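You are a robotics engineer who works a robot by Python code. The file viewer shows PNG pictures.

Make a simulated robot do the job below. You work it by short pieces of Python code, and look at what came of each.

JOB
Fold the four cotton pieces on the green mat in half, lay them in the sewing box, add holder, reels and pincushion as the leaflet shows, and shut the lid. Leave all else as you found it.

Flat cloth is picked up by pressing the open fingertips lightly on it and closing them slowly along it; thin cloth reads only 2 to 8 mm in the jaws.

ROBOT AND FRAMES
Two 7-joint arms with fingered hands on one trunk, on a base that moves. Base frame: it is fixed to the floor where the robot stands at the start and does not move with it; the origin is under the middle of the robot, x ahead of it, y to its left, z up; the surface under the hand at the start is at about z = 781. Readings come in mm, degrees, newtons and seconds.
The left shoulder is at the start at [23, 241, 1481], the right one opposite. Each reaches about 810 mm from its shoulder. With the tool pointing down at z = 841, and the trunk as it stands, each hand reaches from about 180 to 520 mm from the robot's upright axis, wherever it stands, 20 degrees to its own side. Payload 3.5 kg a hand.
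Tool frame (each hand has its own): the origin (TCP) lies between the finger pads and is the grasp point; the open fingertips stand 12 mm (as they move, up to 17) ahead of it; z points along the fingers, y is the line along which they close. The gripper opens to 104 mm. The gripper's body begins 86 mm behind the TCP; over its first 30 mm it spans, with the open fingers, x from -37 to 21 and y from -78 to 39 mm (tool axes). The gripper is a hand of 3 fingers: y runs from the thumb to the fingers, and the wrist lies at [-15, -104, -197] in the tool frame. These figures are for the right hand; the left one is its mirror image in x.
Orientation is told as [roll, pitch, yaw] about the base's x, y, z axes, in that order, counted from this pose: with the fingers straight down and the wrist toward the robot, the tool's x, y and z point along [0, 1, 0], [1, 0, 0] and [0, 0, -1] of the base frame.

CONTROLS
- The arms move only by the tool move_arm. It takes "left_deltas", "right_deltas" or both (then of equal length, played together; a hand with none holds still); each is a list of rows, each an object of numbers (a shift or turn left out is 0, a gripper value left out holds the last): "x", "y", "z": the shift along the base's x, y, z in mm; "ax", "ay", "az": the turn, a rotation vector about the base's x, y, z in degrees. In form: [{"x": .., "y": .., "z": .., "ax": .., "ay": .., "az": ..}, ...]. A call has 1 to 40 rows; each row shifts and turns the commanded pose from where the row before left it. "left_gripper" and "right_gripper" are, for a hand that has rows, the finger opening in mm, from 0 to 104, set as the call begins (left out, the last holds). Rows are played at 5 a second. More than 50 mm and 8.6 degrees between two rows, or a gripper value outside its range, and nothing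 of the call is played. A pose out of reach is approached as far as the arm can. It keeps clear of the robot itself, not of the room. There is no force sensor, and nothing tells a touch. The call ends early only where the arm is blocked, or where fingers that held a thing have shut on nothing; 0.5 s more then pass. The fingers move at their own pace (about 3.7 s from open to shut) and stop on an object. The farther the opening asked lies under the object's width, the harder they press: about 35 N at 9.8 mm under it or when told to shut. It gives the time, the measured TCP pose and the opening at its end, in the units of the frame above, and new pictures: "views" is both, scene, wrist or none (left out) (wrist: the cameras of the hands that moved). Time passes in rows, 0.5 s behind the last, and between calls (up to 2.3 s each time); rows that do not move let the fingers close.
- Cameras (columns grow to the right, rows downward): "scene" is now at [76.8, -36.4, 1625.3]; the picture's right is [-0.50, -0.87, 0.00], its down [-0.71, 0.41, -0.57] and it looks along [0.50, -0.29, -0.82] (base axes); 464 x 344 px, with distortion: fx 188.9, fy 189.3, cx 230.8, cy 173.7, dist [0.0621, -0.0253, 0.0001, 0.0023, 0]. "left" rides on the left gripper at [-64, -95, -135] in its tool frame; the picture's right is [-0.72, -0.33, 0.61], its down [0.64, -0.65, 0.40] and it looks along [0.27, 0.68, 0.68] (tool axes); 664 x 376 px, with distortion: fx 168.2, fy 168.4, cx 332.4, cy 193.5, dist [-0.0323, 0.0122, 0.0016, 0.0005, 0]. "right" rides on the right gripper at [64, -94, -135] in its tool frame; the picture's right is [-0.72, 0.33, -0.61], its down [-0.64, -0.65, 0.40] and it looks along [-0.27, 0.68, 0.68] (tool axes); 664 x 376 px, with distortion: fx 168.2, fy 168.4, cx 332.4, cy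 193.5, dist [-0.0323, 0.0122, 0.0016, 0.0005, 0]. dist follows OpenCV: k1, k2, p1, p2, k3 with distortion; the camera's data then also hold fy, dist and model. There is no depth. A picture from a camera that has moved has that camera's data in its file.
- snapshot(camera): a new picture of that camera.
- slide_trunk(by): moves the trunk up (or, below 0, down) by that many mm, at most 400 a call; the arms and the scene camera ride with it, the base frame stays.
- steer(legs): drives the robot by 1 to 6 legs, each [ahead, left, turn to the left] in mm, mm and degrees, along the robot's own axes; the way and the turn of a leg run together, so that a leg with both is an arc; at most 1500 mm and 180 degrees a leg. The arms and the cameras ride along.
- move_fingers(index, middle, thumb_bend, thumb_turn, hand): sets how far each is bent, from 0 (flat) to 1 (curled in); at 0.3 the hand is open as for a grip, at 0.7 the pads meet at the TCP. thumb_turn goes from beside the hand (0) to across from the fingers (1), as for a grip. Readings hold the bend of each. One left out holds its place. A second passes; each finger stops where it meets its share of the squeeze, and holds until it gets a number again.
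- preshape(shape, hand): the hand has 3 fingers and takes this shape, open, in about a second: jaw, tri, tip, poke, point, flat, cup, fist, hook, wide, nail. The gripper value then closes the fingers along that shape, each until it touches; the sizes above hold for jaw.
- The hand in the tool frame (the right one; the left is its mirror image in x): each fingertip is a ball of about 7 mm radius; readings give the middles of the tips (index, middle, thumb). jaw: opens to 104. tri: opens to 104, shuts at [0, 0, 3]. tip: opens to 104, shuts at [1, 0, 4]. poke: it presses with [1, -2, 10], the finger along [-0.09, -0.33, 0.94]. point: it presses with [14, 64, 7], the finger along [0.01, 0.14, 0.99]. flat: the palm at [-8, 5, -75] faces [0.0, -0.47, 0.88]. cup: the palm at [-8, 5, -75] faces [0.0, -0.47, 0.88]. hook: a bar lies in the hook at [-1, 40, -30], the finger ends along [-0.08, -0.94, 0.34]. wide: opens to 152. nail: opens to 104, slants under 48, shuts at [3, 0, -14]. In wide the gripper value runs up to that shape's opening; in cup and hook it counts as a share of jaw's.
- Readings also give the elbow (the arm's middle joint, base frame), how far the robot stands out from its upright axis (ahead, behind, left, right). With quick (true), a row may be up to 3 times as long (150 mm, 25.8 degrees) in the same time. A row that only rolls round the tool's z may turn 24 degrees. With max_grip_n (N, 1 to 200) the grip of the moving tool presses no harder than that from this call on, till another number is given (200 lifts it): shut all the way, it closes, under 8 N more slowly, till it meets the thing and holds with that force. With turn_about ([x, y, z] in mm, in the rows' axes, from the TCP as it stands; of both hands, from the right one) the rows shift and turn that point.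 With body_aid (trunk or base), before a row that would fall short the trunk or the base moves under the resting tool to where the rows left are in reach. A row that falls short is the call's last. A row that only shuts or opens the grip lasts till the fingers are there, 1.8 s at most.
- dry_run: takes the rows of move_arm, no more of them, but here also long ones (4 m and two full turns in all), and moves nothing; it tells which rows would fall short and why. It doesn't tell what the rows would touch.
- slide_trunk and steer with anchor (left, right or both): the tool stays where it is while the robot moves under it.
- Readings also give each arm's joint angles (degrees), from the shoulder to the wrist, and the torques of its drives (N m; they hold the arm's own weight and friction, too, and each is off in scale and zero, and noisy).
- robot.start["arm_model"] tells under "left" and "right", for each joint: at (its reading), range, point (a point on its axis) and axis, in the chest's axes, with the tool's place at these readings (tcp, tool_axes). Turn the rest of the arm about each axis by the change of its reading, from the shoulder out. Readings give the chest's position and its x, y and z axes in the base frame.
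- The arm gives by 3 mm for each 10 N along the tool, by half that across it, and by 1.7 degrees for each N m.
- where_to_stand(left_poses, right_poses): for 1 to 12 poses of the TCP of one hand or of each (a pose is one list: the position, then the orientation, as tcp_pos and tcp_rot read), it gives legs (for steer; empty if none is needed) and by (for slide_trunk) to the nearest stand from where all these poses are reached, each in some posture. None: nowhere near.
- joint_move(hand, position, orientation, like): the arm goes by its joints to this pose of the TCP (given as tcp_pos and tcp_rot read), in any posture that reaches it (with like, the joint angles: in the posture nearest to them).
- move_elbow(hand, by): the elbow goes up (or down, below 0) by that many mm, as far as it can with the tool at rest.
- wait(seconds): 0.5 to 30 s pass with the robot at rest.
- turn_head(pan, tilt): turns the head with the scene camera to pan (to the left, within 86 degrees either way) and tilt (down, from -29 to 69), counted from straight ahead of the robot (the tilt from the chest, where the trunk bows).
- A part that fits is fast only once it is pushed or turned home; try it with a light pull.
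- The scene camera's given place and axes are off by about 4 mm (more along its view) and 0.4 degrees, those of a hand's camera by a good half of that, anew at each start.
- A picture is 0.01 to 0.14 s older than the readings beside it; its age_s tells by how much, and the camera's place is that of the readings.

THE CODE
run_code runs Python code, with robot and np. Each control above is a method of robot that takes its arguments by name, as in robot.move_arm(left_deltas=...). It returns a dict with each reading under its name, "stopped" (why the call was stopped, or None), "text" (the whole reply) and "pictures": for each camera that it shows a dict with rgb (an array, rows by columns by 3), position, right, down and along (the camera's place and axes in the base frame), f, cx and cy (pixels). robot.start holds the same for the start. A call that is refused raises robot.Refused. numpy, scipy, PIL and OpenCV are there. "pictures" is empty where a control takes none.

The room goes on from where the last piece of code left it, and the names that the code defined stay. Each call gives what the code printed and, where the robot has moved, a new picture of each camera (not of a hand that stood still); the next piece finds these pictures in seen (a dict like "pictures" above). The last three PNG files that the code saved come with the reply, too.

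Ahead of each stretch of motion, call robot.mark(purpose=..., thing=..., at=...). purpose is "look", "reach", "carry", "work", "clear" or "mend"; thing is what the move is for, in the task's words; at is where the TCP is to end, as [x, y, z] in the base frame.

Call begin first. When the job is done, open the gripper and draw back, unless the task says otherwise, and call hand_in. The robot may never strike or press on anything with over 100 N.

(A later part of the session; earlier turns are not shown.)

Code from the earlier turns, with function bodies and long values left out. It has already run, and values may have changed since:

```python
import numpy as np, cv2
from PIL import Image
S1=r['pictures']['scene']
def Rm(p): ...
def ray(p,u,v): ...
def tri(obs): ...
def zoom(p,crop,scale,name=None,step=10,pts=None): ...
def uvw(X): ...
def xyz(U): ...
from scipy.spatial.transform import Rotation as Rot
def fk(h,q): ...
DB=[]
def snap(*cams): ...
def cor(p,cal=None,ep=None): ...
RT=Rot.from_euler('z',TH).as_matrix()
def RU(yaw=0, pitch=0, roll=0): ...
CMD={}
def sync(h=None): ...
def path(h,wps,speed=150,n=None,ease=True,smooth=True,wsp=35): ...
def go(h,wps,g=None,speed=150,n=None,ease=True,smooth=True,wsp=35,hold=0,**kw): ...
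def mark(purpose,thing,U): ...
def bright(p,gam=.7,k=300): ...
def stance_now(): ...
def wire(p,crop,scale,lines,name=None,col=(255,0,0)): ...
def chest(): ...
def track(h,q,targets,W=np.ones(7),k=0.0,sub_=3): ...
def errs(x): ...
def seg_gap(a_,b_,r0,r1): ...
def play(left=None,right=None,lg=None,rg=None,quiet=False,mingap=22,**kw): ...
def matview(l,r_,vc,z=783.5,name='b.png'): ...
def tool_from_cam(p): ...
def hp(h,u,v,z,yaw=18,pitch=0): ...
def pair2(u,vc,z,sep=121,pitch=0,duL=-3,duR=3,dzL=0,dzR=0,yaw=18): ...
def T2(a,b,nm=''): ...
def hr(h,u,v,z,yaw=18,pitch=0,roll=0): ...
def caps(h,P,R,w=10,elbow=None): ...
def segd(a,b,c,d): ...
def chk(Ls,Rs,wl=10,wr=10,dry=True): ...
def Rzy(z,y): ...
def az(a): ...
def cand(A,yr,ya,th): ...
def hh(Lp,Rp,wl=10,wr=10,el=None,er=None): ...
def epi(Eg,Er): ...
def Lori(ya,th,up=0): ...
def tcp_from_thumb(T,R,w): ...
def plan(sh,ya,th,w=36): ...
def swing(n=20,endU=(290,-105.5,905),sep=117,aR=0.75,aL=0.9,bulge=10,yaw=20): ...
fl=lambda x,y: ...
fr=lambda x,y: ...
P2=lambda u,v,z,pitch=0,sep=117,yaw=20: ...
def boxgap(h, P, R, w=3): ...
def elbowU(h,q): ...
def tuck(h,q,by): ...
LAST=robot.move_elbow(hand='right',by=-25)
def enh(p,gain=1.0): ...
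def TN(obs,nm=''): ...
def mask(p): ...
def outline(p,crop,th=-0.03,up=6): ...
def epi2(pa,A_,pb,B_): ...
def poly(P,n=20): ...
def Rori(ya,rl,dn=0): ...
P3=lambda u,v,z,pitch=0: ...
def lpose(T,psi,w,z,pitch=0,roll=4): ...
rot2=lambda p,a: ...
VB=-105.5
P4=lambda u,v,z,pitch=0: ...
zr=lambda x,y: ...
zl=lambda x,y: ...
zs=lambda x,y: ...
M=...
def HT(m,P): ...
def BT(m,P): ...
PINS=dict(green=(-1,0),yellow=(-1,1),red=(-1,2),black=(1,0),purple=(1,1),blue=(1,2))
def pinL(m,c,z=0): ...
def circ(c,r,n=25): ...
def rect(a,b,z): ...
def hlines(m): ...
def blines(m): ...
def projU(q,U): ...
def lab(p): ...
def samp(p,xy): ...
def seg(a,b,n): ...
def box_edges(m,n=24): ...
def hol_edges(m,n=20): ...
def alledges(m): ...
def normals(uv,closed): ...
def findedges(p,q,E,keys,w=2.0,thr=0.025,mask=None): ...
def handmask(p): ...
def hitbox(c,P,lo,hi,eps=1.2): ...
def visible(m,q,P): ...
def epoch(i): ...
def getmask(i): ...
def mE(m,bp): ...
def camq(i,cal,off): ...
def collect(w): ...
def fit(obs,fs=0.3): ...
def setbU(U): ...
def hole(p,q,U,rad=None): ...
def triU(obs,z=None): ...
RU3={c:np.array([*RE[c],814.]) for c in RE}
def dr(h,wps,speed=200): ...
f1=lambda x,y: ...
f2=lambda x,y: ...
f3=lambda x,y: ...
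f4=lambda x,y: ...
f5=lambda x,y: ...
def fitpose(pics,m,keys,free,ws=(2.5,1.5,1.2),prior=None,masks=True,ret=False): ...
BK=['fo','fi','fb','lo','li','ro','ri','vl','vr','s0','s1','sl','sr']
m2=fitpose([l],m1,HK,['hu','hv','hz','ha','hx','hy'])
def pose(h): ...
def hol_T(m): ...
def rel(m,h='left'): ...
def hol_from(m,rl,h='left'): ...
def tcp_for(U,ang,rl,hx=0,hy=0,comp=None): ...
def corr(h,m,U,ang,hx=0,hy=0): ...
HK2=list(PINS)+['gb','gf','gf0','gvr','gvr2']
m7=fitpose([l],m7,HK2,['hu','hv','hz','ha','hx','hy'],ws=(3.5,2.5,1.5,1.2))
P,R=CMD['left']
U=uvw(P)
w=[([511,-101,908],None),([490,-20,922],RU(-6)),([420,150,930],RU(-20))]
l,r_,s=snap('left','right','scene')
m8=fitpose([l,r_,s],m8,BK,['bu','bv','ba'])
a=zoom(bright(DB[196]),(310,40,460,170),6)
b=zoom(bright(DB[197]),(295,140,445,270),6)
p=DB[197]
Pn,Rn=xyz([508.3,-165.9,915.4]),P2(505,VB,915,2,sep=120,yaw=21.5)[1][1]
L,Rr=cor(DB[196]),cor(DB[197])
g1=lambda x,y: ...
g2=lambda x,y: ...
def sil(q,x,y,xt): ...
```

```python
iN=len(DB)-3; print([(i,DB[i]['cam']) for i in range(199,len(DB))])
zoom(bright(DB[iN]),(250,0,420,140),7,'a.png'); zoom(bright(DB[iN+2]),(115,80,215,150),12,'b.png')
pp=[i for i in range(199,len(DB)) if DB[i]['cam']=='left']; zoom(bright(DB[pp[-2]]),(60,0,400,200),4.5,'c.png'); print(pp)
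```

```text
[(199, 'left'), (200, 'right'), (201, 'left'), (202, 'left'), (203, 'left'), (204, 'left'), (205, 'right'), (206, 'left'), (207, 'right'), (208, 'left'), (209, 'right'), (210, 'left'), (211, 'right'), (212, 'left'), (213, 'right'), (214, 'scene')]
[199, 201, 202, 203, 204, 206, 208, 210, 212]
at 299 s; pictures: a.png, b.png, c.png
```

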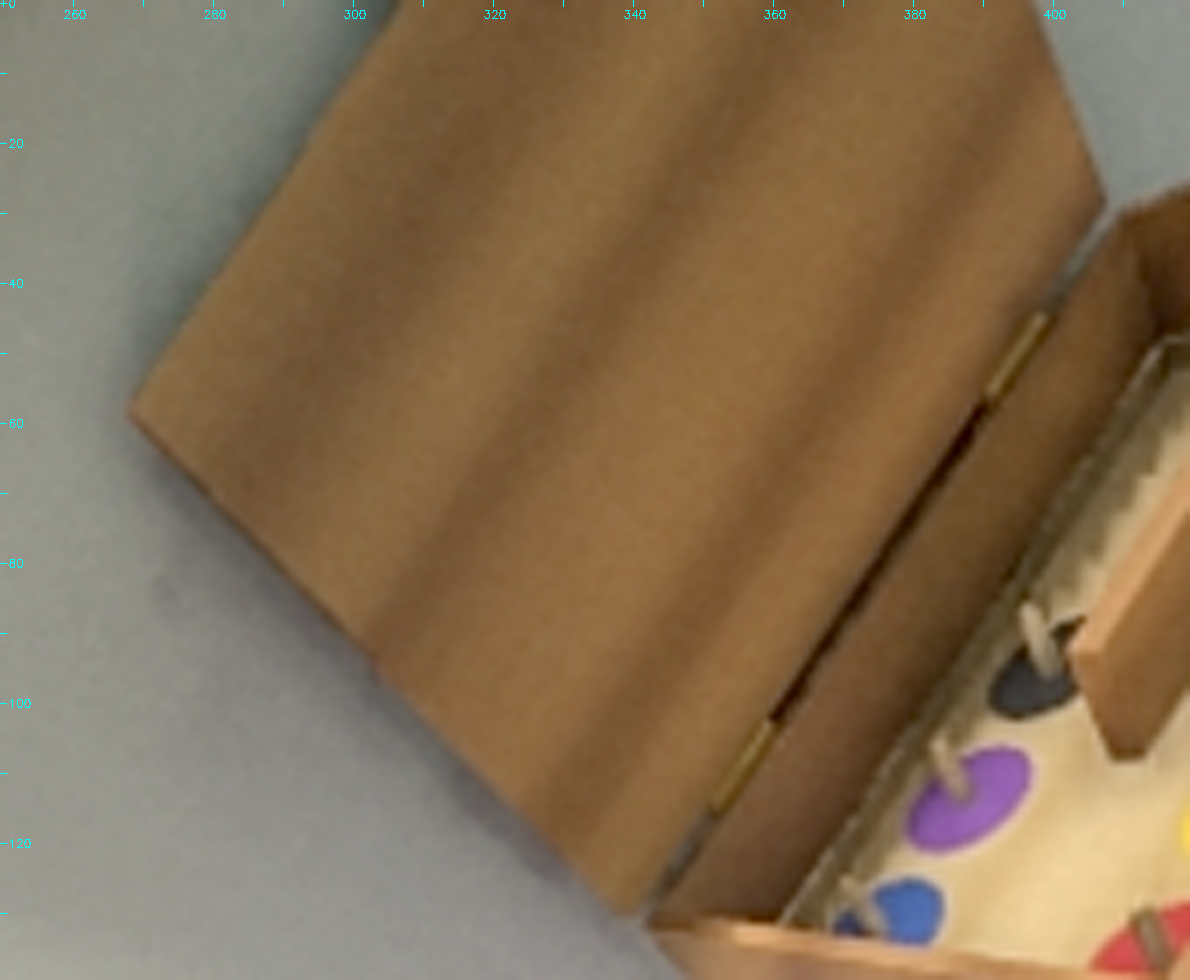

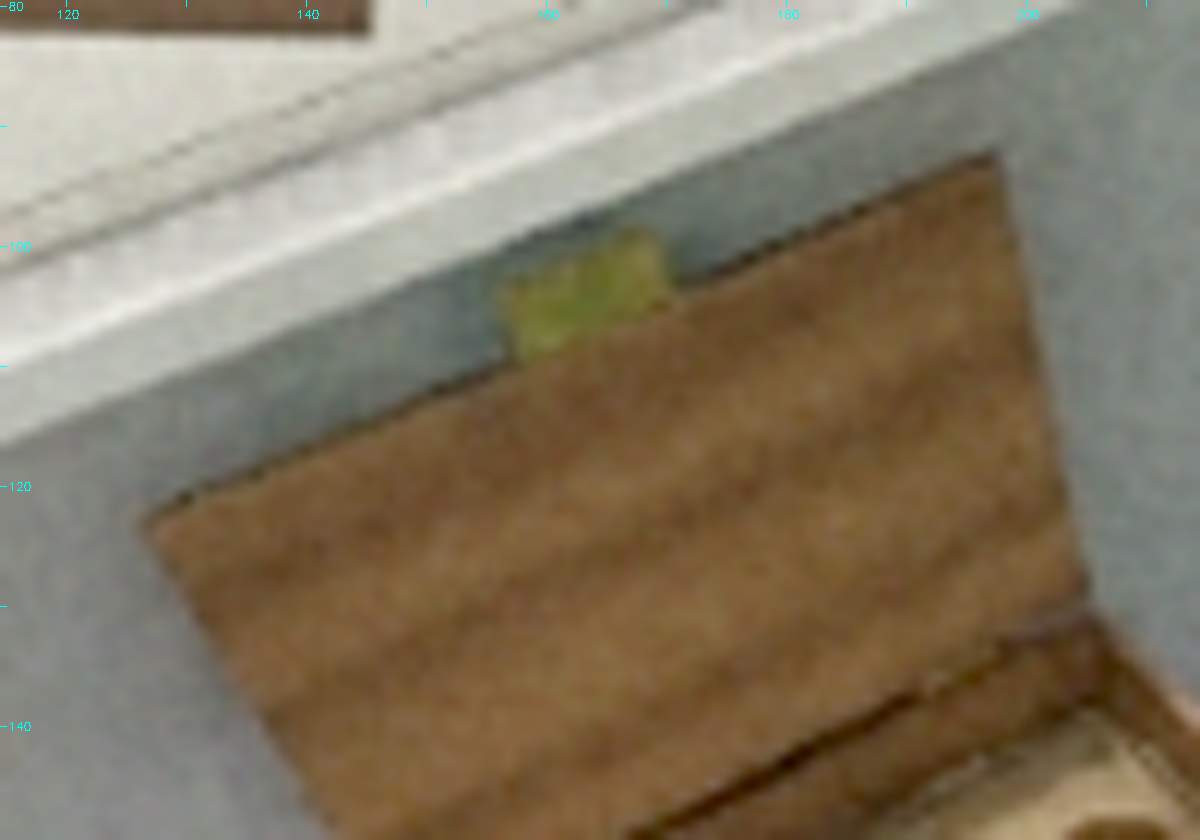

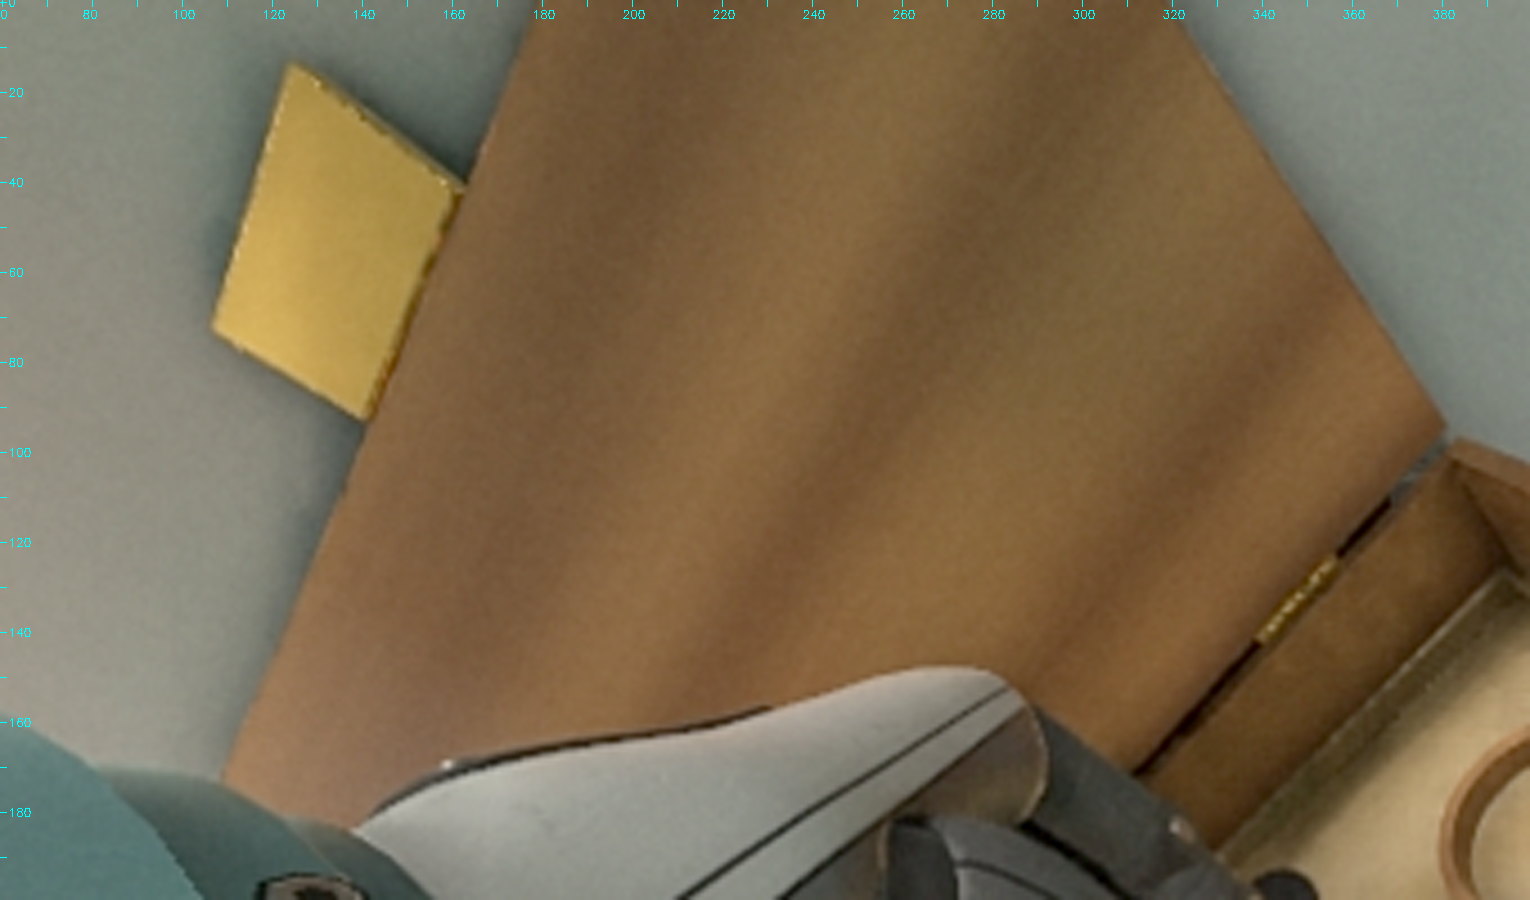

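```python
La,Sa,Lb=cor(DB[212]),cor(DB[214]),cor(DB[210]); Rb=cor(DB[213])
h1=lambda x,y:(La,x/7+249.5,y/7-.5); h2=lambda x,y:(Sa,x/12+114.5,y/12+79.5); h3=lambda x,y:(Lb,x/4.5+59.5,y/4.5-.5)
def inbox(U,m=None): m=m or M; return Rot.from_euler('z',-m['ba'],degrees=True).apply(np.array(U)-[m['bu'],m['bv'],0])
for nm,ob in (('top left',[h1(131,406),h2(141,527)]),('bottom right',[h1(1106,200),h3(1445,424),h2(1090,590)]),('tab tip R',[h3(290,62),h2(651,232)]),('tab tip L',[h3(211,326),h2(497,292)]),('tab root R',[h3(452,190),h2(672,293)]),('tab root L',[h3(366,420),h2(518,358)])):
    print('   box frame',inbox(TN(ob,nm)).round(1))
# finer hand model (right hand), as spheres in the tool frame; e = extra opening of each side
def hsph(w=24.,h='right'):
    d=(w-21.6)/2; S=[]
    def link(a,b,ra,rb,n,nm):
        for t in np.linspace(0,1,n): S.append((*(np.array(a)*(1-t)+np.array(b)*t),ra*(1-t)+rb*t))
    for xs in ((6,6,7,9),(-11.5,-12,-13,-15)):
        tip=(xs[0],17.8+d,4.3); dip=(xs[1],28.7+.75*d,-9.1); pip=(xs[2],36+.5*d,-34.5); mcp=(xs[3],31,-75)
        link(tip,dip,7,8.5,5,'f'); link(dip,pip,8.5,10.5,6,'f'); link(pip,mcp,10.5,12,6,'f')
    tip=(0,-19.3-d,2.9); ip=(1,-27.5-.8*d,-16.6); mcp=(2,-34-.45*d,-52)
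    link(tip,ip,7,8.5,5,'t'); link(ip,mcp,8.5,11,6,'t'); link((2,-30-.4*d,-60),(0,-25,-95),17,22,5,'t')
    link((-8,10,-100),(-12,-60,-152),32,34,6,'p'); link((-12,-70,-162),(-15,-104,-197),48,48,3,'w'); link((64,-94,-135),(64,-94,-135),23,23,1,'c')
    S=np.array(S)
    if h=='left': S[:,0]*=-1
    return S
def dbox(P,lo,hi): 
    d=np.maximum(np.array(lo)-P,P-np.array(hi)); return np.linalg.norm(np.maximum(d,0),axis=1)+np.minimum(d.max(1),0)
LID=dict(a=100.,u=79.5,z=886.)
def gaps(U,R,w,seated=(),h='right',m=None,lid=True):
    m=m or M; S=hsph(w,h); Pu=(xyz(U)+S[:,:3]@R.T)@RT; r=S[:,3]; Pb=inbox(Pu,m); Uo,V,t,z=m['bU'],m['bV'],m['bt'],m['bz']; g={}
    for nm,lo,hi in (('front',[-Uo,-V,780],[-Uo+t,V,z]),('back',[Uo-t,-V,780],[Uo,V,z]),('right',[-Uo,-V,780],[Uo,-V+t,z]),('left',[-Uo,V-t,780],[Uo,V,z])): g[nm]=(dbox(Pb,lo,hi)-r).min()
    if lid:
        a=np.radians(LID['a']); e1=np.array([-np.cos(a),0,np.sin(a)]); e2=np.array([np.sin(a),0,np.cos(a)]); D=Pb-[LID['u'],0,LID['z']]
        g['lid']=(dbox(np.c_[D@e1,D[:,1],D@e2],[0,-V,0],[158,V,8])-r).min()
    Ph=Rot.from_euler('z',-m['ha'],degrees=True).apply(Pu-[m['hu'],m['hv'],m['hz']]); g['handle']=(dbox(Ph,[-m['gU'],-m['gV'],0],[m['gU'],m['gV'],m['gz']])-r).min()
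    for c in seated:
        c0=pinL(m,c); dr_=np.linalg.norm(Ph[:,:2]-c0[:2],axis=1)-14.8; dz=Ph[:,2]-(m['hf']+30.3); g[c]=(np.hypot(np.maximum(dr_,0),np.maximum(dz,0))+np.minimum(np.maximum(dr_,dz),0)-r).min()
    g['shelf']=(dbox(Pu,[467,-290,1167],[700,180,1190])-r).min(); g['wall']=(618-Pu[:,0]-r).min()
    return g
order=['green','yellow','red','black','purple','blue']
for k,c in enumerate(order):
    U0=HT(M,pinL(M,c))[0]
    for up in (2,6,10,13):
        res=[]
        for yaw in range(-90,91,5):
            g=gaps(U0+[0,0,up+30.3-7+3.7],RU(yaw),31,order[:k]); n=min(g,key=g.get); res.append((round(g[n],1),yaw,n))
        pos=max(r_ for r_ in res if r_[1]>=0); neg=max(r_ for r_ in res if r_[1]<0); print(c,'up',up,pos,neg)
```

```text
top left [ 601.8   23.3 1041.7] [array([0., 0.]), array([-0., -0.])]
   box frame [  95.9  122.4 1041.7]
bottom right [ 596.  -222.8  887.4] [array([-0. , -0.1]), array([ 0.5, -0.4]), array([-0.1,  0.1])]
   box frame [  82.1 -123.3  887.4]
tab tip R [ 607.4 -120.9 1060.3] [array([-0.2, -0.5]), array([-0.,  0.])]
   box frame [  96.8  -21.9 1060.3]
tab tip L [ 606.8  -78.2 1061. ] [array([-0.3, -0.7]), array([-0.1,  0.1])]
   box frame [  97.6   20.8 1061. ]
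tab root R [ 605.2 -120.6 1043.5] [array([-0.1, -0.3]), array([-0.,  0.])]
   box frame [  94.6  -21.5 1043.5]
tab root L [ 605.3  -77.1 1043.3] [array([0.1, 0.3]), array([ 0. , -0.1])]
   box frame [  96.1   21.9 1043.3]
green up 2 (np.float64(15.8), 90, 'handle') (np.float64(16.3), -75, 'handle')
green up 6 (np.float64(16.5), 90, 'handle') (np.float64(17.1), -75, 'handle')
green up 10 (np.float64(17.2), 90, 'handle') (np.float64(17.7), -75, 'front')
green up 13 (np.float64(17.8), 90, 'handle') (np.float64(18.1), -75, 'front')
yellow up 2 (np.float64(5.1), 60, 'green') (np.float64(-0.7), -40, 'green')
yellow up 6 (np.float64(6.0), 60, 'green') (np.float64(0.4), -40, 'green')
yellow up 10 (np.float64(6.7), 60, 'green') (np.float64(1.7), -40, 'green')
yellow up 13 (np.float64(7.8), 60, 'green') (np.float64(3.6), -85, 'green')
red up 2 (np.float64(-3.3), 35, 'front') (np.float64(-0.7), -40, 'yellow')
red up 6 (np.float64(-2.1), 35, 'front') (np.float64(0.4), -40, 'yellow')
red up 10 (np.float64(-0.5), 35, 'front') (np.float64(1.7), -40, 'yellow')
red up 13 (np.float64(0.8), 35, 'front') (np.float64(3.0), -40, 'yellow')
black up 2 (np.float64(4.9), 85, 'back') (np.float64(3.1), -70, 'lid')
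black up 6 (np.float64(5.6), 85, 'back') (np.float64(3.8), -70, 'lid')
black up 10 (np.float64(6.2), 85, 'back') (np.float64(4.5), -70, 'lid')
black up 13 (np.float64(6.9), 85, 'back') (np.float64(5.1), -65, 'back')
purple up 2 (np.float64(-0.1), 75, 'black') (np.float64(-4.1), -80, 'black')
purple up 6 (np.float64(0.9), 75, 'back') (np.float64(-2.5), -80, 'wall')
purple up 10 (np.float64(1.8), 75, 'back') (np.float64(-0.2), -75, 'black')
purple up 13 (np.float64(3.1), 80, 'black') (np.float64(1.6), -75, 'black')
blue up 2 (np.float64(-8.2), 55, 'left') (np.float64(-4.5), -50, 'purple')
blue up 6 (np.float64(-8.2), 55, 'left') (np.float64(-2.6), -50, 'purple')
blue up 10 (np.float64(-5.7), 55, 'left') (np.float64(-1.2), -50, 'back')
blue up 13 (np.float64(-3.7), 55, 'left') (np.float64(0.3), -50, 'back')
at 299 s; pictures: none, as the robot has not moved
```

```python
LID.update(a=95.1,u=82.,z=887.4)
cands=[]
for nm in list(globals()):
    p=globals()[nm]
    if isinstance(p,dict) and 'rgb' in p and 'along' in p and p['rgb'].shape[1]==464: cands.append((nm,p['along'].round(2).tolist(),p['position'].round().tolist()))
print(cands)
```

```text
[('S1', [0.74, 0.07, -0.67], [98.0, 7.0, 1643.0]), ('S0', [0.5, -0.29, -0.82], [77.0, -36.0, 1625.0]), ('S2', [0.14, -0.81, -0.57], [29.0, -88.0, 1654.0]), ('S3', [0.37, 0.44, -0.82], [60.0, 56.0, 1625.0]), ('S4', [0.53, -0.04, -0.85], [20.0, 102.0, 1622.0]), ('S5', [0.53, -0.04, -0.85], [33.0, 107.0, 1491.0]), ('S6', [0.53, -0.04, -0.85], [34.0, 107.0, 1491.0]), ('S7', [0.53, -0.04, -0.85], [34.0, 107.0, 1491.0]), ('S8', [0.53, -0.04, -0.85], [34.0, 107.0, 1491.0]), ('S9', [0.53, -0.04, -0.85], [34.0, 107.0, 1491.0]), ('S10', [0.5, -0.17, -0.85], [69.0, 43.0, 1430.0]), ('S11', [0.5, -0.17, -0.85], [69.0, 43.0, 1430.0]), ('S12',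 [0.5, -0.17, -0.85], [69.0, 43.0, 1430.0]), ('S13', [0.5, -0.17, -0.85], [69.0, 43.0, 1429.0]), ('S14', [0.5, -0.17, -0.85], [69.0, 43.0, 1430.0]), ('S15', [0.5, -0.17, -0.85], [69.0, 43.0, 1430.0]), ('S16', [0.5, -0.17, -0.85], [69.0, 43.0, 1431.0]), ('S17', [0.5, -0.17, -0.85], [69.0, 43.0, 1430.0]), ('s', [0.5, -0.17, -0.85], [69.0, 43.0, 1431.0]), ('S18', [0.5, -0.17, -0.85], [69.0, 43.0, 1430.0]), ('cs', [0.51, -0.18, -0.84], [67.0, 45.0, 1438.0]), ('OR_S', [0.5, -0.17, -0.85], [69.0, 43.0, 1430.0]), ('S', [0.51, -0.18, -0.84], [67.0, 45.0, 1438.0]), ('Sa', [0.51, -0.17, -0.84], [65.0, 45.0, 1436.0])]
at 299 s; pictures: none, as the robot has not moved
```

```python
zoom(S1,(110,0,380,150),6.5,'a.png'); Image.fromarray(cv2.resize(S1['rgb'],None,fx=2.5,fy=2.5,interpolation=cv2.INTER_CUBIC)).save('b.png')
```

```text
at 299 s; pictures: a.png, b.png
```

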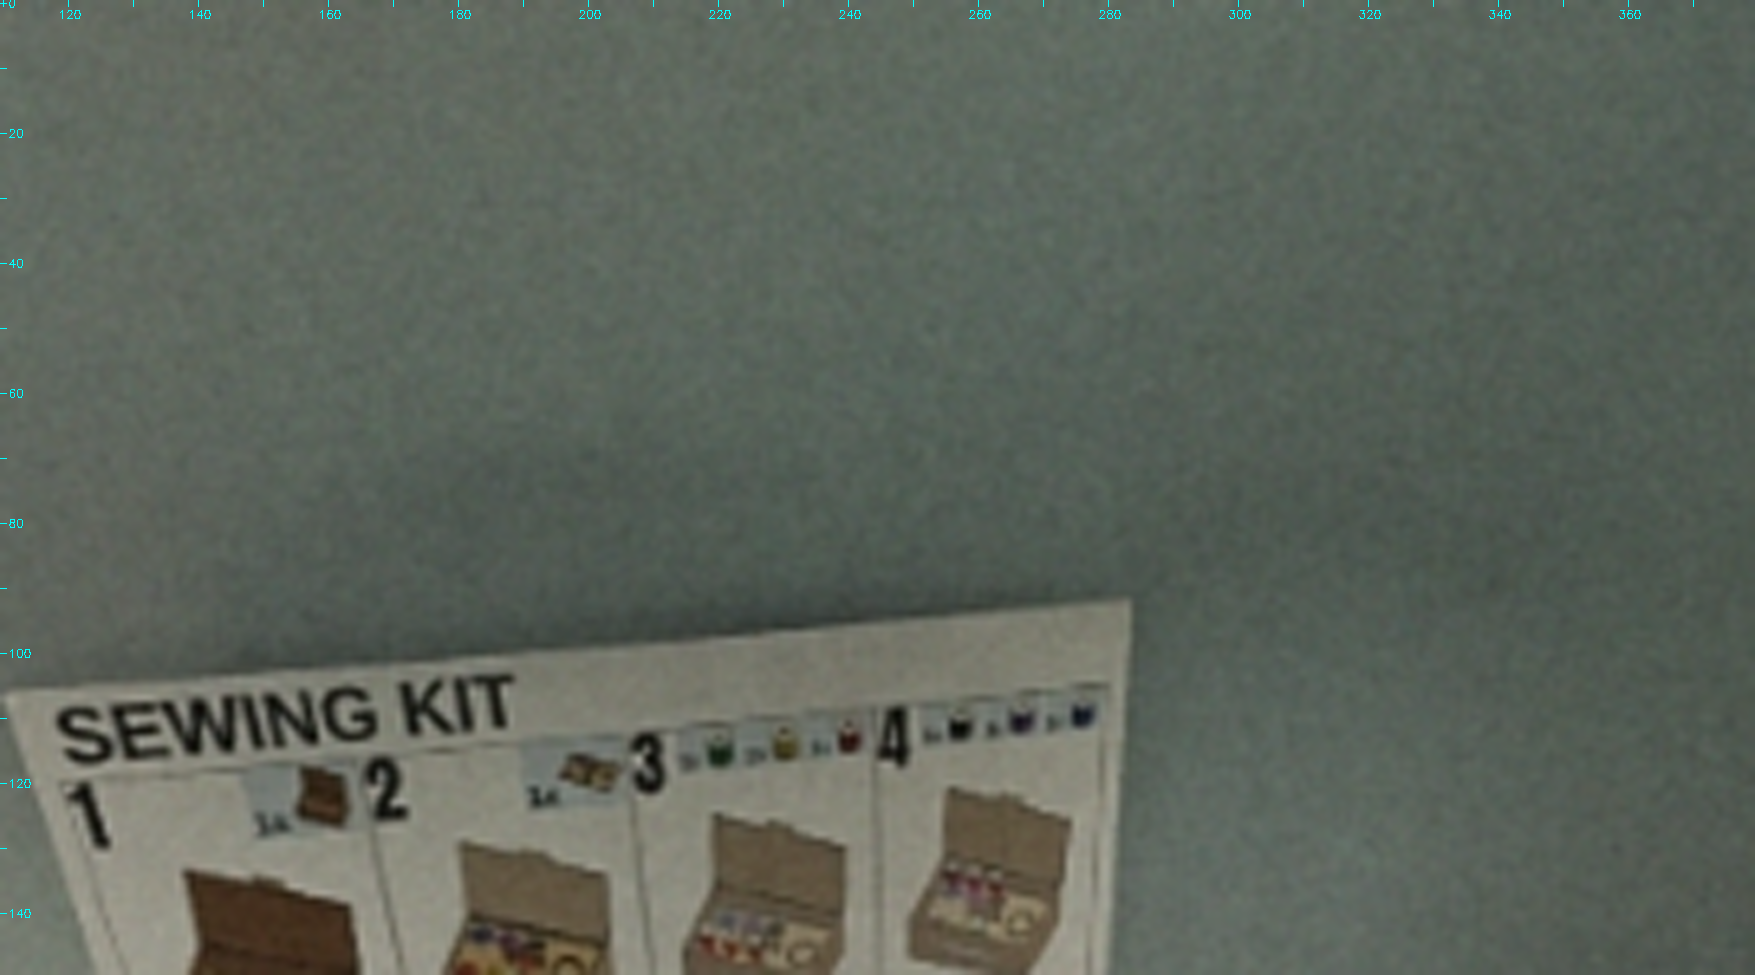

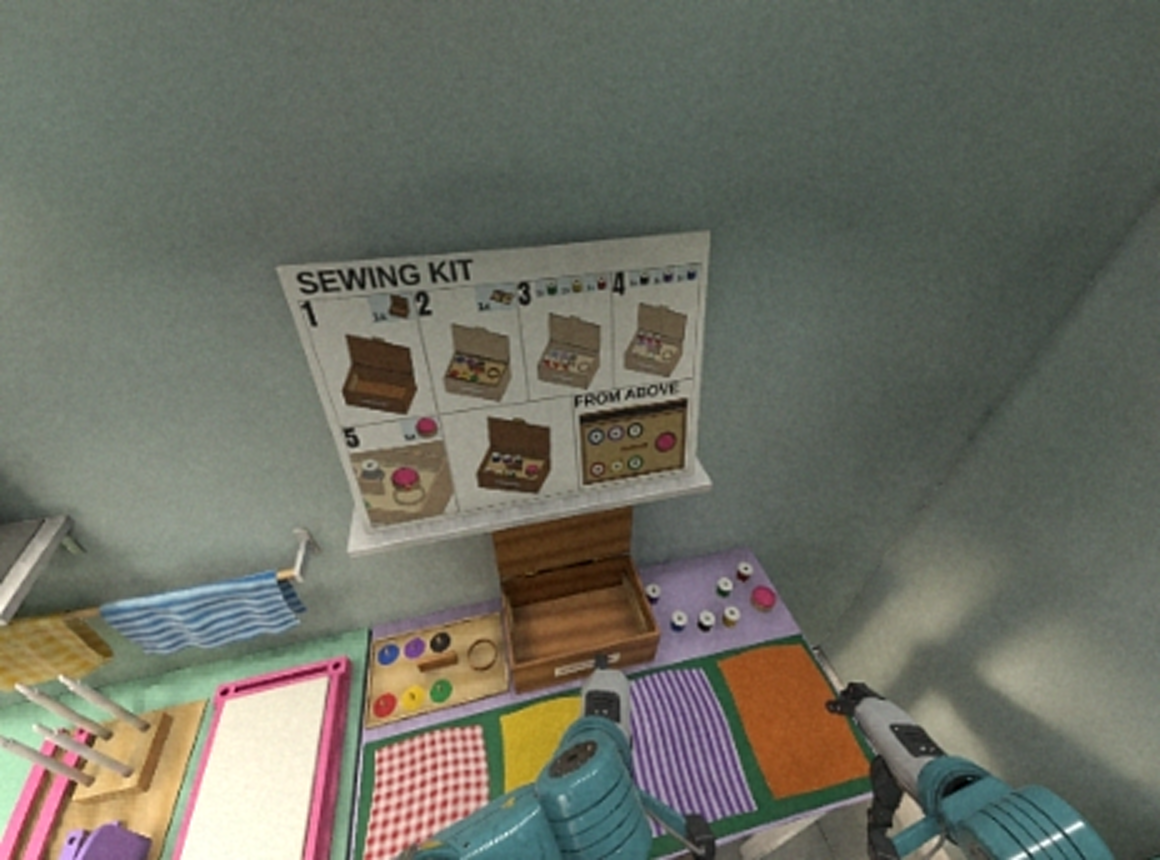

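```python
def RG(yaw,al=0,be=0):
    """yaw about the vertical; al: fingers point forward (about tool x), be: fingers point to the hand's left"""
    return RU(yaw,al,be)
def best(c,seated,up,w=31,tilts=((0,0),),depth=7,rng=range(-90,91,5)):
    U0=HT(M,pinL(M,c))[0]; res=[]
    for al,be in tilts:
        for yaw in rng:
            R=RG(yaw,al,be); U=U0+[0,0,up+30.3-depth]-uvw(R@np.array([0,0,3.7]))
            g=gaps(U,R,w,seated); g.pop('wall'); n=min(g,key=g.get); res.append((float(round(g[n],1)),yaw,al,be,n))
    return max(r_ for r_ in res if r_[1]>=0),max(r_ for r_ in res if r_[1]<0)
for c,se in (('red',[]),('yellow',['red']),('green',['yellow']),('yellow',['red','green']),('blue',[]),('purple',['blue']),('black',['purple']),('purple',['blue','black'])):
    for up in (4,10): print(c,se,up,best(c,se,up))
print()
tl=[(a_,b_) for a_ in (-8,0,8) for b_ in (-15,0,15)]
for c,se in (('red',['yellow']),('purple',['black']),('blue',['purple']),('blue',[]),('purple',['blue']),('black',['purple'])):
    for up in (4,10): print(c,se,up,best(c,se,up,tilts=tl))
```

```text
red [] 4 ((-2.7, 35, 0, 0, 'front'), (0.9, -40, 0, 0, 'front'))
red [] 10 ((-0.5, 35, 0, 0, 'front'), (2.6, -40, 0, 0, 'front'))
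yellow ['red'] 4 ((2.3, 50, 0, 0, 'front'), (5.1, -55, 0, 0, 'red'))
yellow ['red'] 10 ((4.4, 50, 0, 0, 'front'), (6.8, -55, 0, 0, 'red'))
green ['yellow'] 4 ((1.0, 55, 0, 0, 'yellow'), (5.4, -50, 0, 0, 'front'))
green ['yellow'] 10 ((3.6, 50, 0, 0, 'handle'), (6.9, -50, 0, 0, 'front'))
yellow ['red', 'green'] 4 ((2.3, 50, 0, 0, 'front'), (-0.1, -40, 0, 0, 'green'))
yellow ['red', 'green'] 10 ((4.4, 50, 0, 0, 'front'), (1.7, -40, 0, 0, 'green'))
blue [] 4 ((-8.2, 55, 0, 0, 'left'), (-2.9, -50, 0, 0, 'back'))
blue [] 10 ((-5.7, 55, 0, 0, 'left'), (-1.2, -50, 0, 0, 'back'))
purple ['blue'] 4 ((-3.2, 70, 0, 0, 'blue'), (1.5, -65, 0, 0, 'blue'))
purple ['blue'] 10 ((0.2, 85, 0, 0, 'blue'), (3.6, -65, 0, 0, 'blue'))
black ['purple'] 4 ((-3.2, 70, 0, 0, 'purple'), (1.5, -65, 0, 0, 'purple'))
black ['purple'] 10 ((0.2, 85, 0, 0, 'purple'), (3.6, -65, 0, 0, 'purple'))
purple ['blue', 'black'] 4 ((-3.2, 70, 0, 0, 'blue'), (-3.1, -80, 0, 0, 'black'))
purple ['blue', 'black'] 10 ((0.2, 85, 0, 0, 'blue'), (-0.2, -75, 0, 0, 'black'))

red ['yellow'] 4 ((0.9, 35, -8, 15, 'left'), (3.0, -35, -8, -15, 'left'))
red ['yellow'] 10 ((1.9, 45, 8, 15, 'front'), (3.5, -35, -8, -15, 'yellow'))
purple ['black'] 4 ((2.1, 70, 8, -15, 'black'), (0.7, -85, 8, 0, 'black'))
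purple ['black'] 10 ((4.1, 75, -8, -15, 'back'), (4.0, -90, 8, 15, 'black'))
blue ['purple'] 4 ((-4.7, 40, 8, -15, 'left'), (-0.9, -40, 8, 15, 'back'))
blue ['purple'] 10 ((-2.0, 40, 8, -15, 'back'), (1.0, -40, 8, 15, 'back'))
blue [] 4 ((-4.7, 40, 8, -15, 'left'), (1.1, -55, -8, 15, 'back'))
blue [] 10 ((-2.0, 40, 8, -15, 'back'), (1.7, -50, 0, 15, 'back'))
purple ['blue'] 4 ((-0.2, 60, 8, -15, 'blue'), (4.4, -60, 0, 15, 'blue'))
purple ['blue'] 10 ((2.4, 85, 8, 0, 'blue'), (5.5, -65, -8, 15, 'blue'))
black ['purple'] 4 ((-0.5, 60, 8, -15, 'back'), (4.0, -60, 0, 15, 'back'))
black ['purple'] 10 ((2.4, 85, 8, 0, 'purple'), (5.5, -65, -8, 15, 'purple'))
at 299 s; pictures: none, as the robot has not moved
```

```python
RS=dict(R=14.8,r=13.,H=30.3,t=2.)
def reel_lines(U,tilt=(0,0)):
    R=Rot.from_euler('xy',tilt,degrees=True).as_matrix(); o=[]
    for r_,z in ((RS['R'],0),(RS['R'],-RS['t']),(RS['R'],-RS['H']),(RS['r'],-RS['H']+RS['t']),(3.3,0)): o.append(circ([0,0,z],r_,37)@R.T+U)
    return o
ls=sum([reel_lines(RU3[c]) for c in RU3],[])
wire(DB[213],(165,175,365,295),9,ls,'a.png')
PC=dict(u=490.,v=-466.,r=22.,h=14.)
def pc_lines(P=None): P=P or PC; return [circ([P['u'],P['v'],782.2],P['r'],37),circ([P['u'],P['v'],782.2+P['h']],P['r'],37)]
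a=wire(DB[191],(410,305,470,365),10,pc_lines()); b=wire(DB[36],(470,5,530,65),10,pc_lines()); c_=wire(DB[164],(440,270,500,330),10,pc_lines())
Image.fromarray(np.hstack([a,b,c_])).save('b.png')
m=dict(m2,rv=-74.,rr=26.,rh=13.)
wire(DB[202],(310,150,450,320),7,[HT(m,circ([0,m['rv'],z],r_,37)) for z,r_ in ((13,26),(13,22.5),(4.6,26))]+[HT(m,[pinL(m,c,18)+[3,0,0],pinL(m,c,18)-[3,0,0]]) for c in PINS]+[HT(m,[pinL(m,c,0),pinL(m,c,22)]) for c in PINS],'c.png');
```

```text
at 299 s; pictures: a.png, b.png, c.png
```

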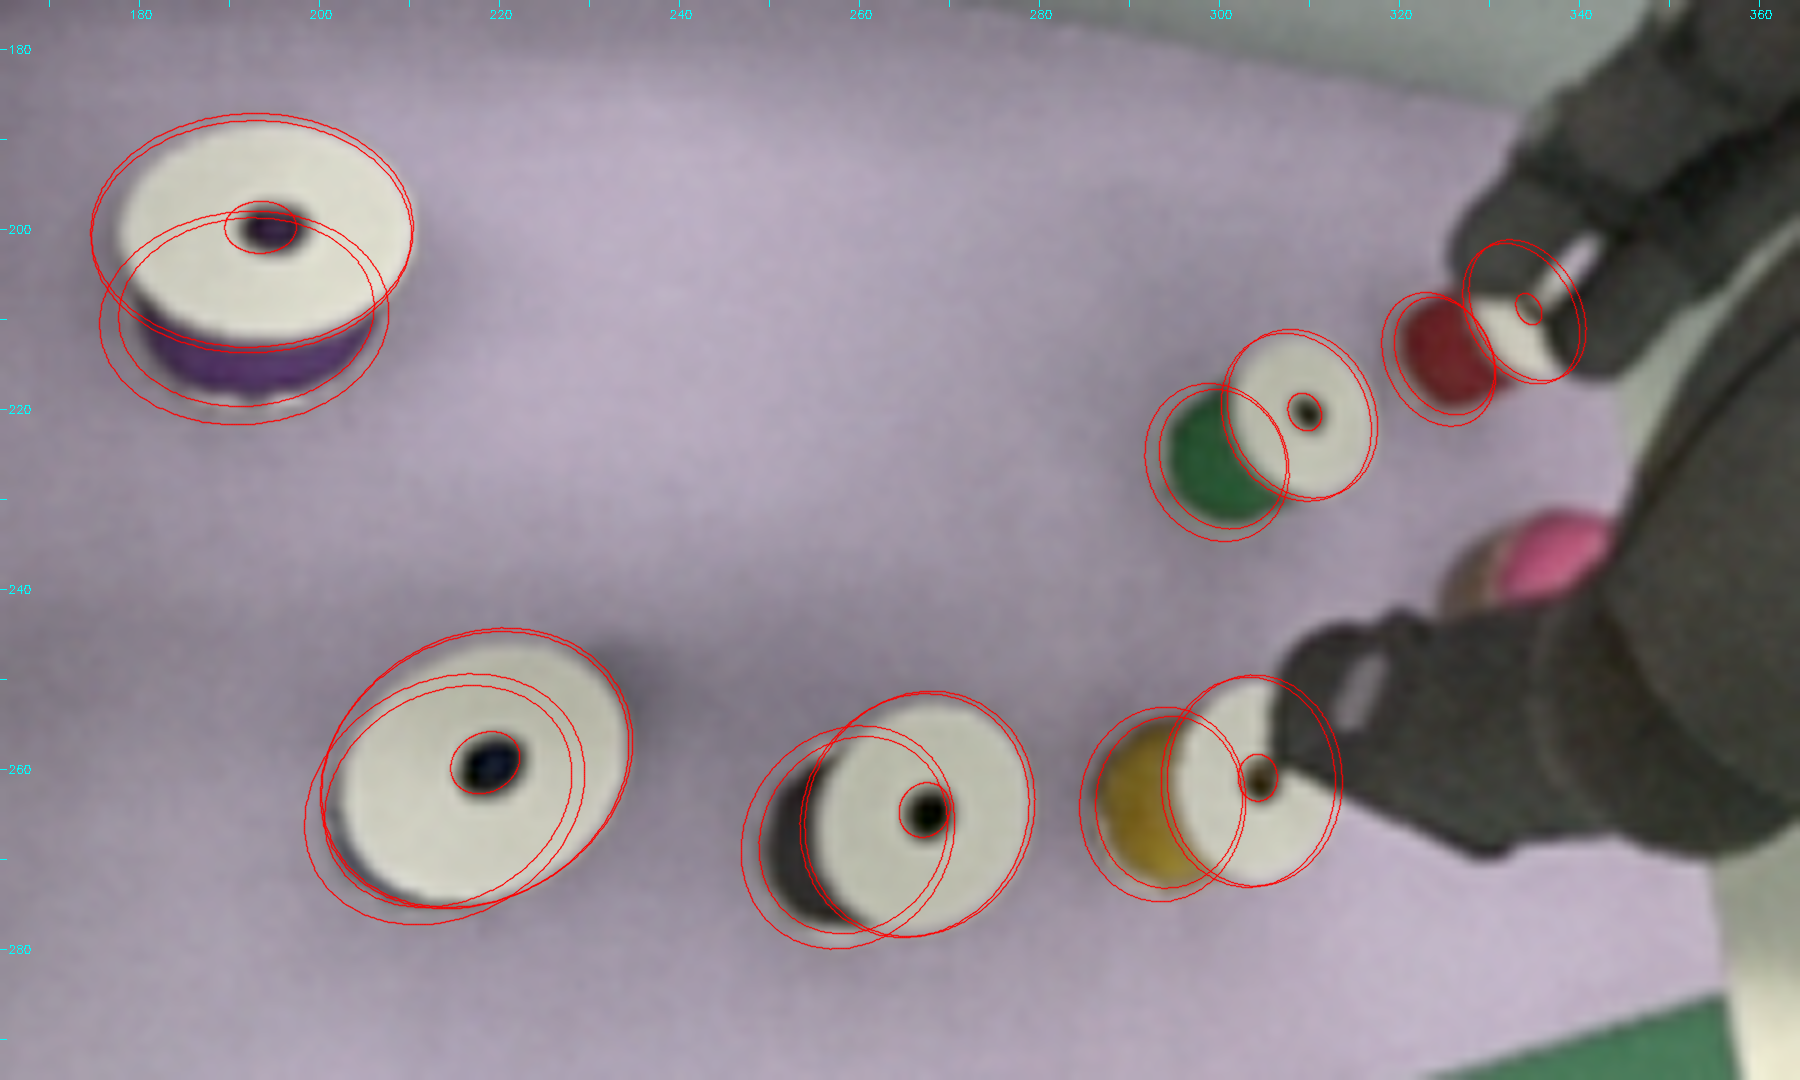

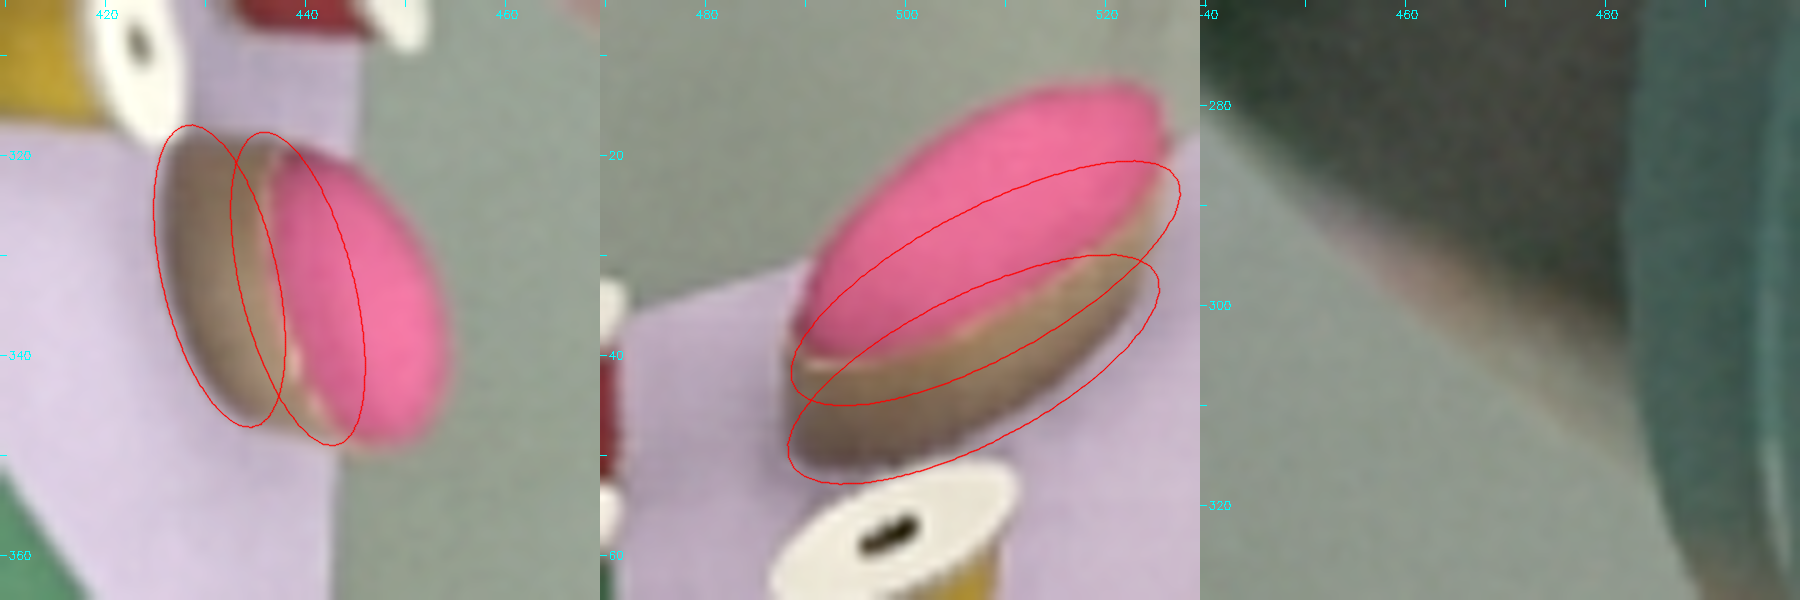

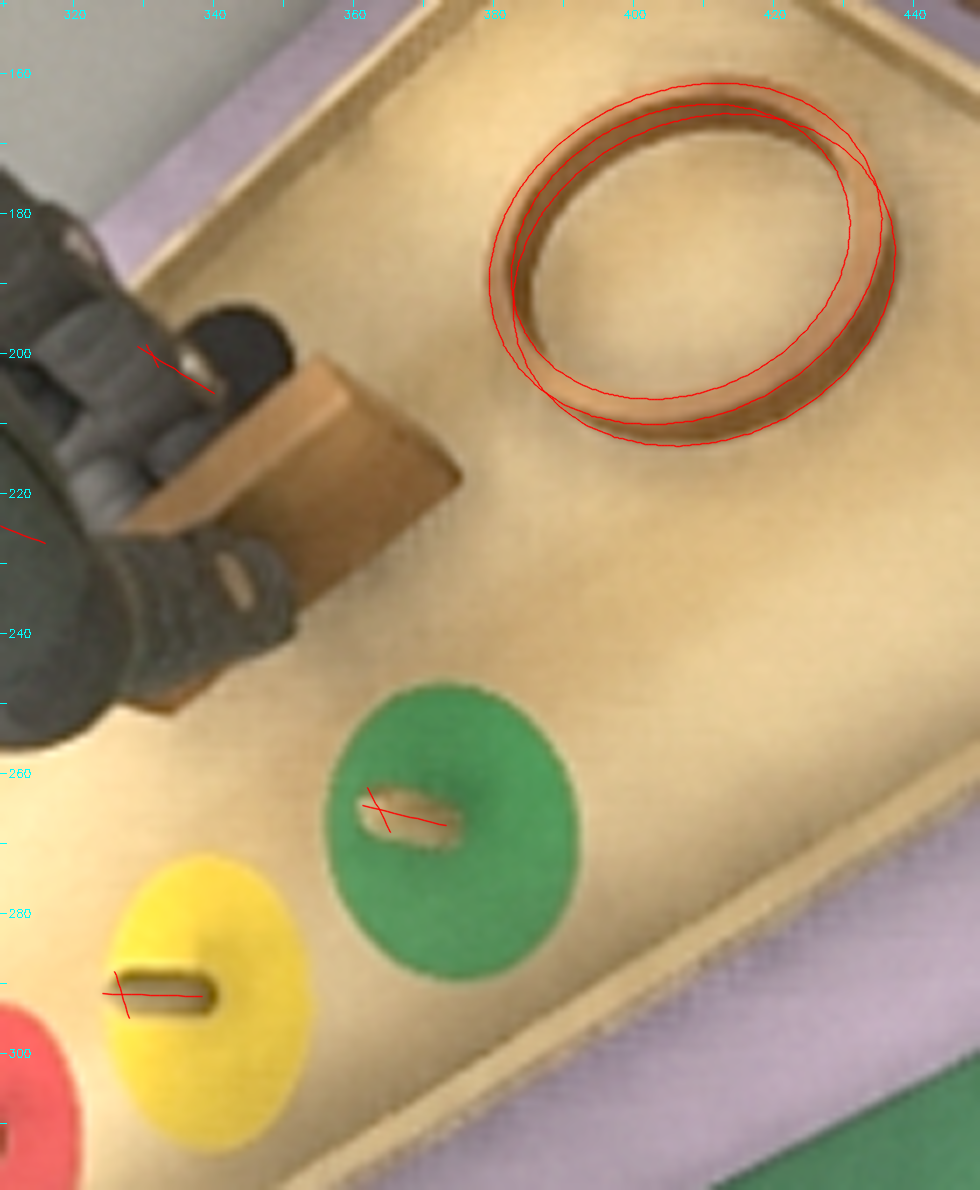

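```python
RS.update(R=13.6,r=12.1); M.update(rv=-74.2,rr=26.,rh=13.,ph=22.)
def sim(st,wps,q0=None,h='right',start=None,dz=0):
    c0,Rc=chest(); q=np.array(LAST[h+'_joint angles']) if q0 is None else q0
    Pm,_,_=fk(h,np.array(LAST[h+'_joint angles'])); off=Pm-Rc.T@(np.array(LAST[h+'_tcp_pos'])-c0)
    u0,v0,h0=stance_now(); out=[]
    def ch(f):
        Rz=Rot.from_euler('z',(st[2]-h0)*f,degrees=True).as_matrix(); b0=xyz([u0,v0,0]); b1=xyz([u0+(st[0]-u0)*f,v0+(st[1]-v0)*f,dz*f]); return b1+Rz@(c0-b0),Rz@Rc
    P,R=CMD[h]
    for f in np.linspace(0,1,6)[1:]:
        c,Rr_=ch(f); q=track(h,q,[(Rr_.T@(P-c)+off,Rr_.T@R)],sub_=3)[0]
    c,Rr_=ch(1); keep=CMD[h]
    try:
        for nm,w in wps:
            ps=path(h,w,200); qs=track(h,q,[(Rr_.T@(P-c)+off,Rr_.T@R) for P,R in ps],sub_=2); q=qs[-1]; CMD[h]=ps[-1]; gs=[]
            for qq in qs:
                pts=fk(h,qq)[2]; sh,e,wr=[uvw(c+Rr_@pts[i]) for i in (1,3,5)]; gs.append(min(seg_gap(e,wr,60,50),seg_gap(e,sh,60,60)))
            err=np.linalg.norm(fk(h,q)[0]-(Rr_.T@(ps[-1][0]-c)+off))
            print(f'{nm:14s} post {min(gs):4.0f} err {err:4.1f} elbow',e.round(),'q',q.round())
    finally: CMD[h]=keep
YP=dict(green=-50,yellow=-40,red=-40,black=-65,purple=-70,blue=-50); YK=dict(green=-30,yellow=-25,red=-35,black=-25,purple=-15,blue=-25)
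W=[]
for c in order:
    U=RU3[c]+[0,0,-3.8]; T=HT(M,pinL(M,c))[0]+[0,0,10+30.3-3.8]
    W+=[('pick '+c,[([U[0],U[1],880],RU(YK[c])),(U,None)]),('put '+c,[([U[0],U[1],900],None),([T[0]-10,T[1],925],RU(YP[c])),(T,None)]),('up',[([T[0]-10,T[1],920],None)])]
W+=[('pick pc',[([490,-466,880],RU(-35)),([490,-466,800],None)])]
print(stance_now())
for st in ((-18,74,3),(0,66,0)):
    print(st); sim(st,W)
```

```text
(np.float64(-17.847530826708226), np.float64(74.43544614892625), np.float64(-13.8))
(-18, 74, 3)
pick green     post   90 err  0.4 elbow [ 157. -318. 1055.] q [ 22.  32.  -4.  65.  14. -52.  30.]
put green      post   96 err  0.0 elbow [ 157. -176. 1010.] q [  22.    5.  -27.   96.  -24. -101.   72.]
up             post  188 err  0.2 elbow [ 163. -177. 1013.] q [  23.    6.  -27.  104.  -24. -109.   69.]
pick yellow    post   33 err  0.0 elbow [  92. -339. 1046.] q [  7.  36.  -1.  82.  18. -54.  31.]
put yellow     post   31 err  0.0 elbow [ 159. -167. 1011.] q [ 23.   4. -32.  96. -22. -98.  69.]
up             post  188 err  0.2 elbow [ 164. -167. 1013.] q [  24.    4.  -32.  104.  -22. -106.   66.]
pick red       post  111 err  0.1 elbow [ 205. -319. 1086.] q [ 35.  33.  -6.  43.  16. -44.  26.]
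put red        post  110 err  0.0 elbow [ 168. -138. 1017.] q [  25.   -1.  -37.   91.  -25. -100.   73.]
up             post  188 err  0.2 elbow [ 173. -138. 1019.] q [  26.   -1.  -37.   99.  -25. -107.   69.]
pick black     post   42 err  0.0 elbow [  91. -330. 1039.] q [  7.  34.  -6.  88.  12. -58.  39.]
put black      post   41 err  0.1 elbow [ 242. -132. 1066.] q [ 41.  -2. -25.  63. -24. -97.  86.]
up             post  188 err  0.2 elbow [ 240. -138. 1064.] q [  41.   -1.  -25.   73.  -24. -105.   82.]
pick purple    post  121 err  0.0 elbow [ 161. -293. 1042.] q [ 23.  28. -18.  76.  12. -56.  34.]
put purple     post  121 err  0.1 elbow [ 254.  -94. 1088.] q [ 46.  -9. -25.  52. -26. -98.  95.]
up             post  188 err  0.2 elbow [ 249. -101. 1081.] q [  45.   -8.  -26.   63.  -27. -107.   90.]
pick blue      post   66 err  0.1 elbow [ 104. -315. 1033.] q [ 10.  31. -13.  90.   6. -62.  46.]
put blue       post   65 err  0.0 elbow [ 239.  -99. 1071.] q [ 42.  -8. -33.  60. -23. -93.  82.]
up             post  188 err  0.2 elbow [ 237. -104. 1069.] q [  42.   -7.  -33.   70.  -23. -101.   78.]
pick pc        post   56 err  0.0 elbow [ 134. -346. 1064.] q [ 18.  38.  -2.  63.  19. -48.  32.]
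(0, 66, 0)
pick green     post   88 err  0.4 elbow [ 155. -325. 1049.] q [ 22.  30.  -6.  68.  12. -53.  31.]
put green      post   93 err  0.0 elbow [ 159. -177. 1009.] q [  21.    3.  -30.   96.  -26. -101.   72.]
up             post  178 err  0.2 elbow [ 164. -178. 1011.] q [  22.    3.  -30.  104.  -26. -109.   68.]
pick yellow    post   31 err  0.0 elbow [  91. -345. 1041.] q [  8.  34.  -4.  85.  16. -55.  31.]
put yellow     post   30 err  0.0 elbow [ 160. -169. 1009.] q [ 22.   2. -36.  96. -24. -99.  69.]
up             post  178 err  0.2 elbow [ 165. -168. 1012.] q [  23.    1.  -35.  104.  -25. -107.   65.]
pick red       post  109 err  0.0 elbow [ 199. -328. 1076.] q [ 34.  31.  -7.  49.  14. -47.  28.]
put red        post  108 err  0.0 elbow [ 169. -139. 1016.] q [  24.   -4.  -39.   91.  -27. -100.   73.]
up             post  178 err  0.2 elbow [ 174. -138. 1018.] q [  25.   -4.  -40.   98.  -27. -108.   69.]
pick black     post   40 err  0.0 elbow [  91. -335. 1034.] q [  8.  32.  -9.  90.  10. -59.  40.]
put black      post   40 err  0.1 elbow [ 243. -135. 1064.] q [ 40.  -5. -27.  63. -26. -98.  86.]
up             post  178 err  0.2 elbow [ 241. -140. 1062.] q [  40.   -5.  -27.   73.  -26. -106.   82.]
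pick purple    post  119 err  0.0 elbow [ 161. -298. 1037.] q [ 23.  26. -21.  78.  10. -57.  34.]
put purple     post  119 err  0.1 elbow [ 255.  -98. 1087.] q [ 45. -13. -27.  52. -28. -99.  95.]
up             post  178 err  0.2 elbow [ 251. -103. 1080.] q [  44.  -12.  -28.   64.  -29. -107.   90.]
pick blue      post   65 err  0.1 elbow [ 105. -318. 1028.] q [ 11.  29. -16.  92.   4. -63.  46.]
put blue       post   65 err  0.0 elbow [ 241. -102. 1071.] q [ 41. -11. -35.  60. -24. -93.  83.]
up             post  178 err  0.2 elbow [ 239. -106. 1068.] q [  41.  -10.  -35.   70.  -25. -101.   79.]
pick pc        post   53 err  0.0 elbow [ 131. -353. 1058.] q [ 18.  36.  -4.  67.  17. -50.  33.]
at 299 s; pictures: none, as the robot has not moved
```

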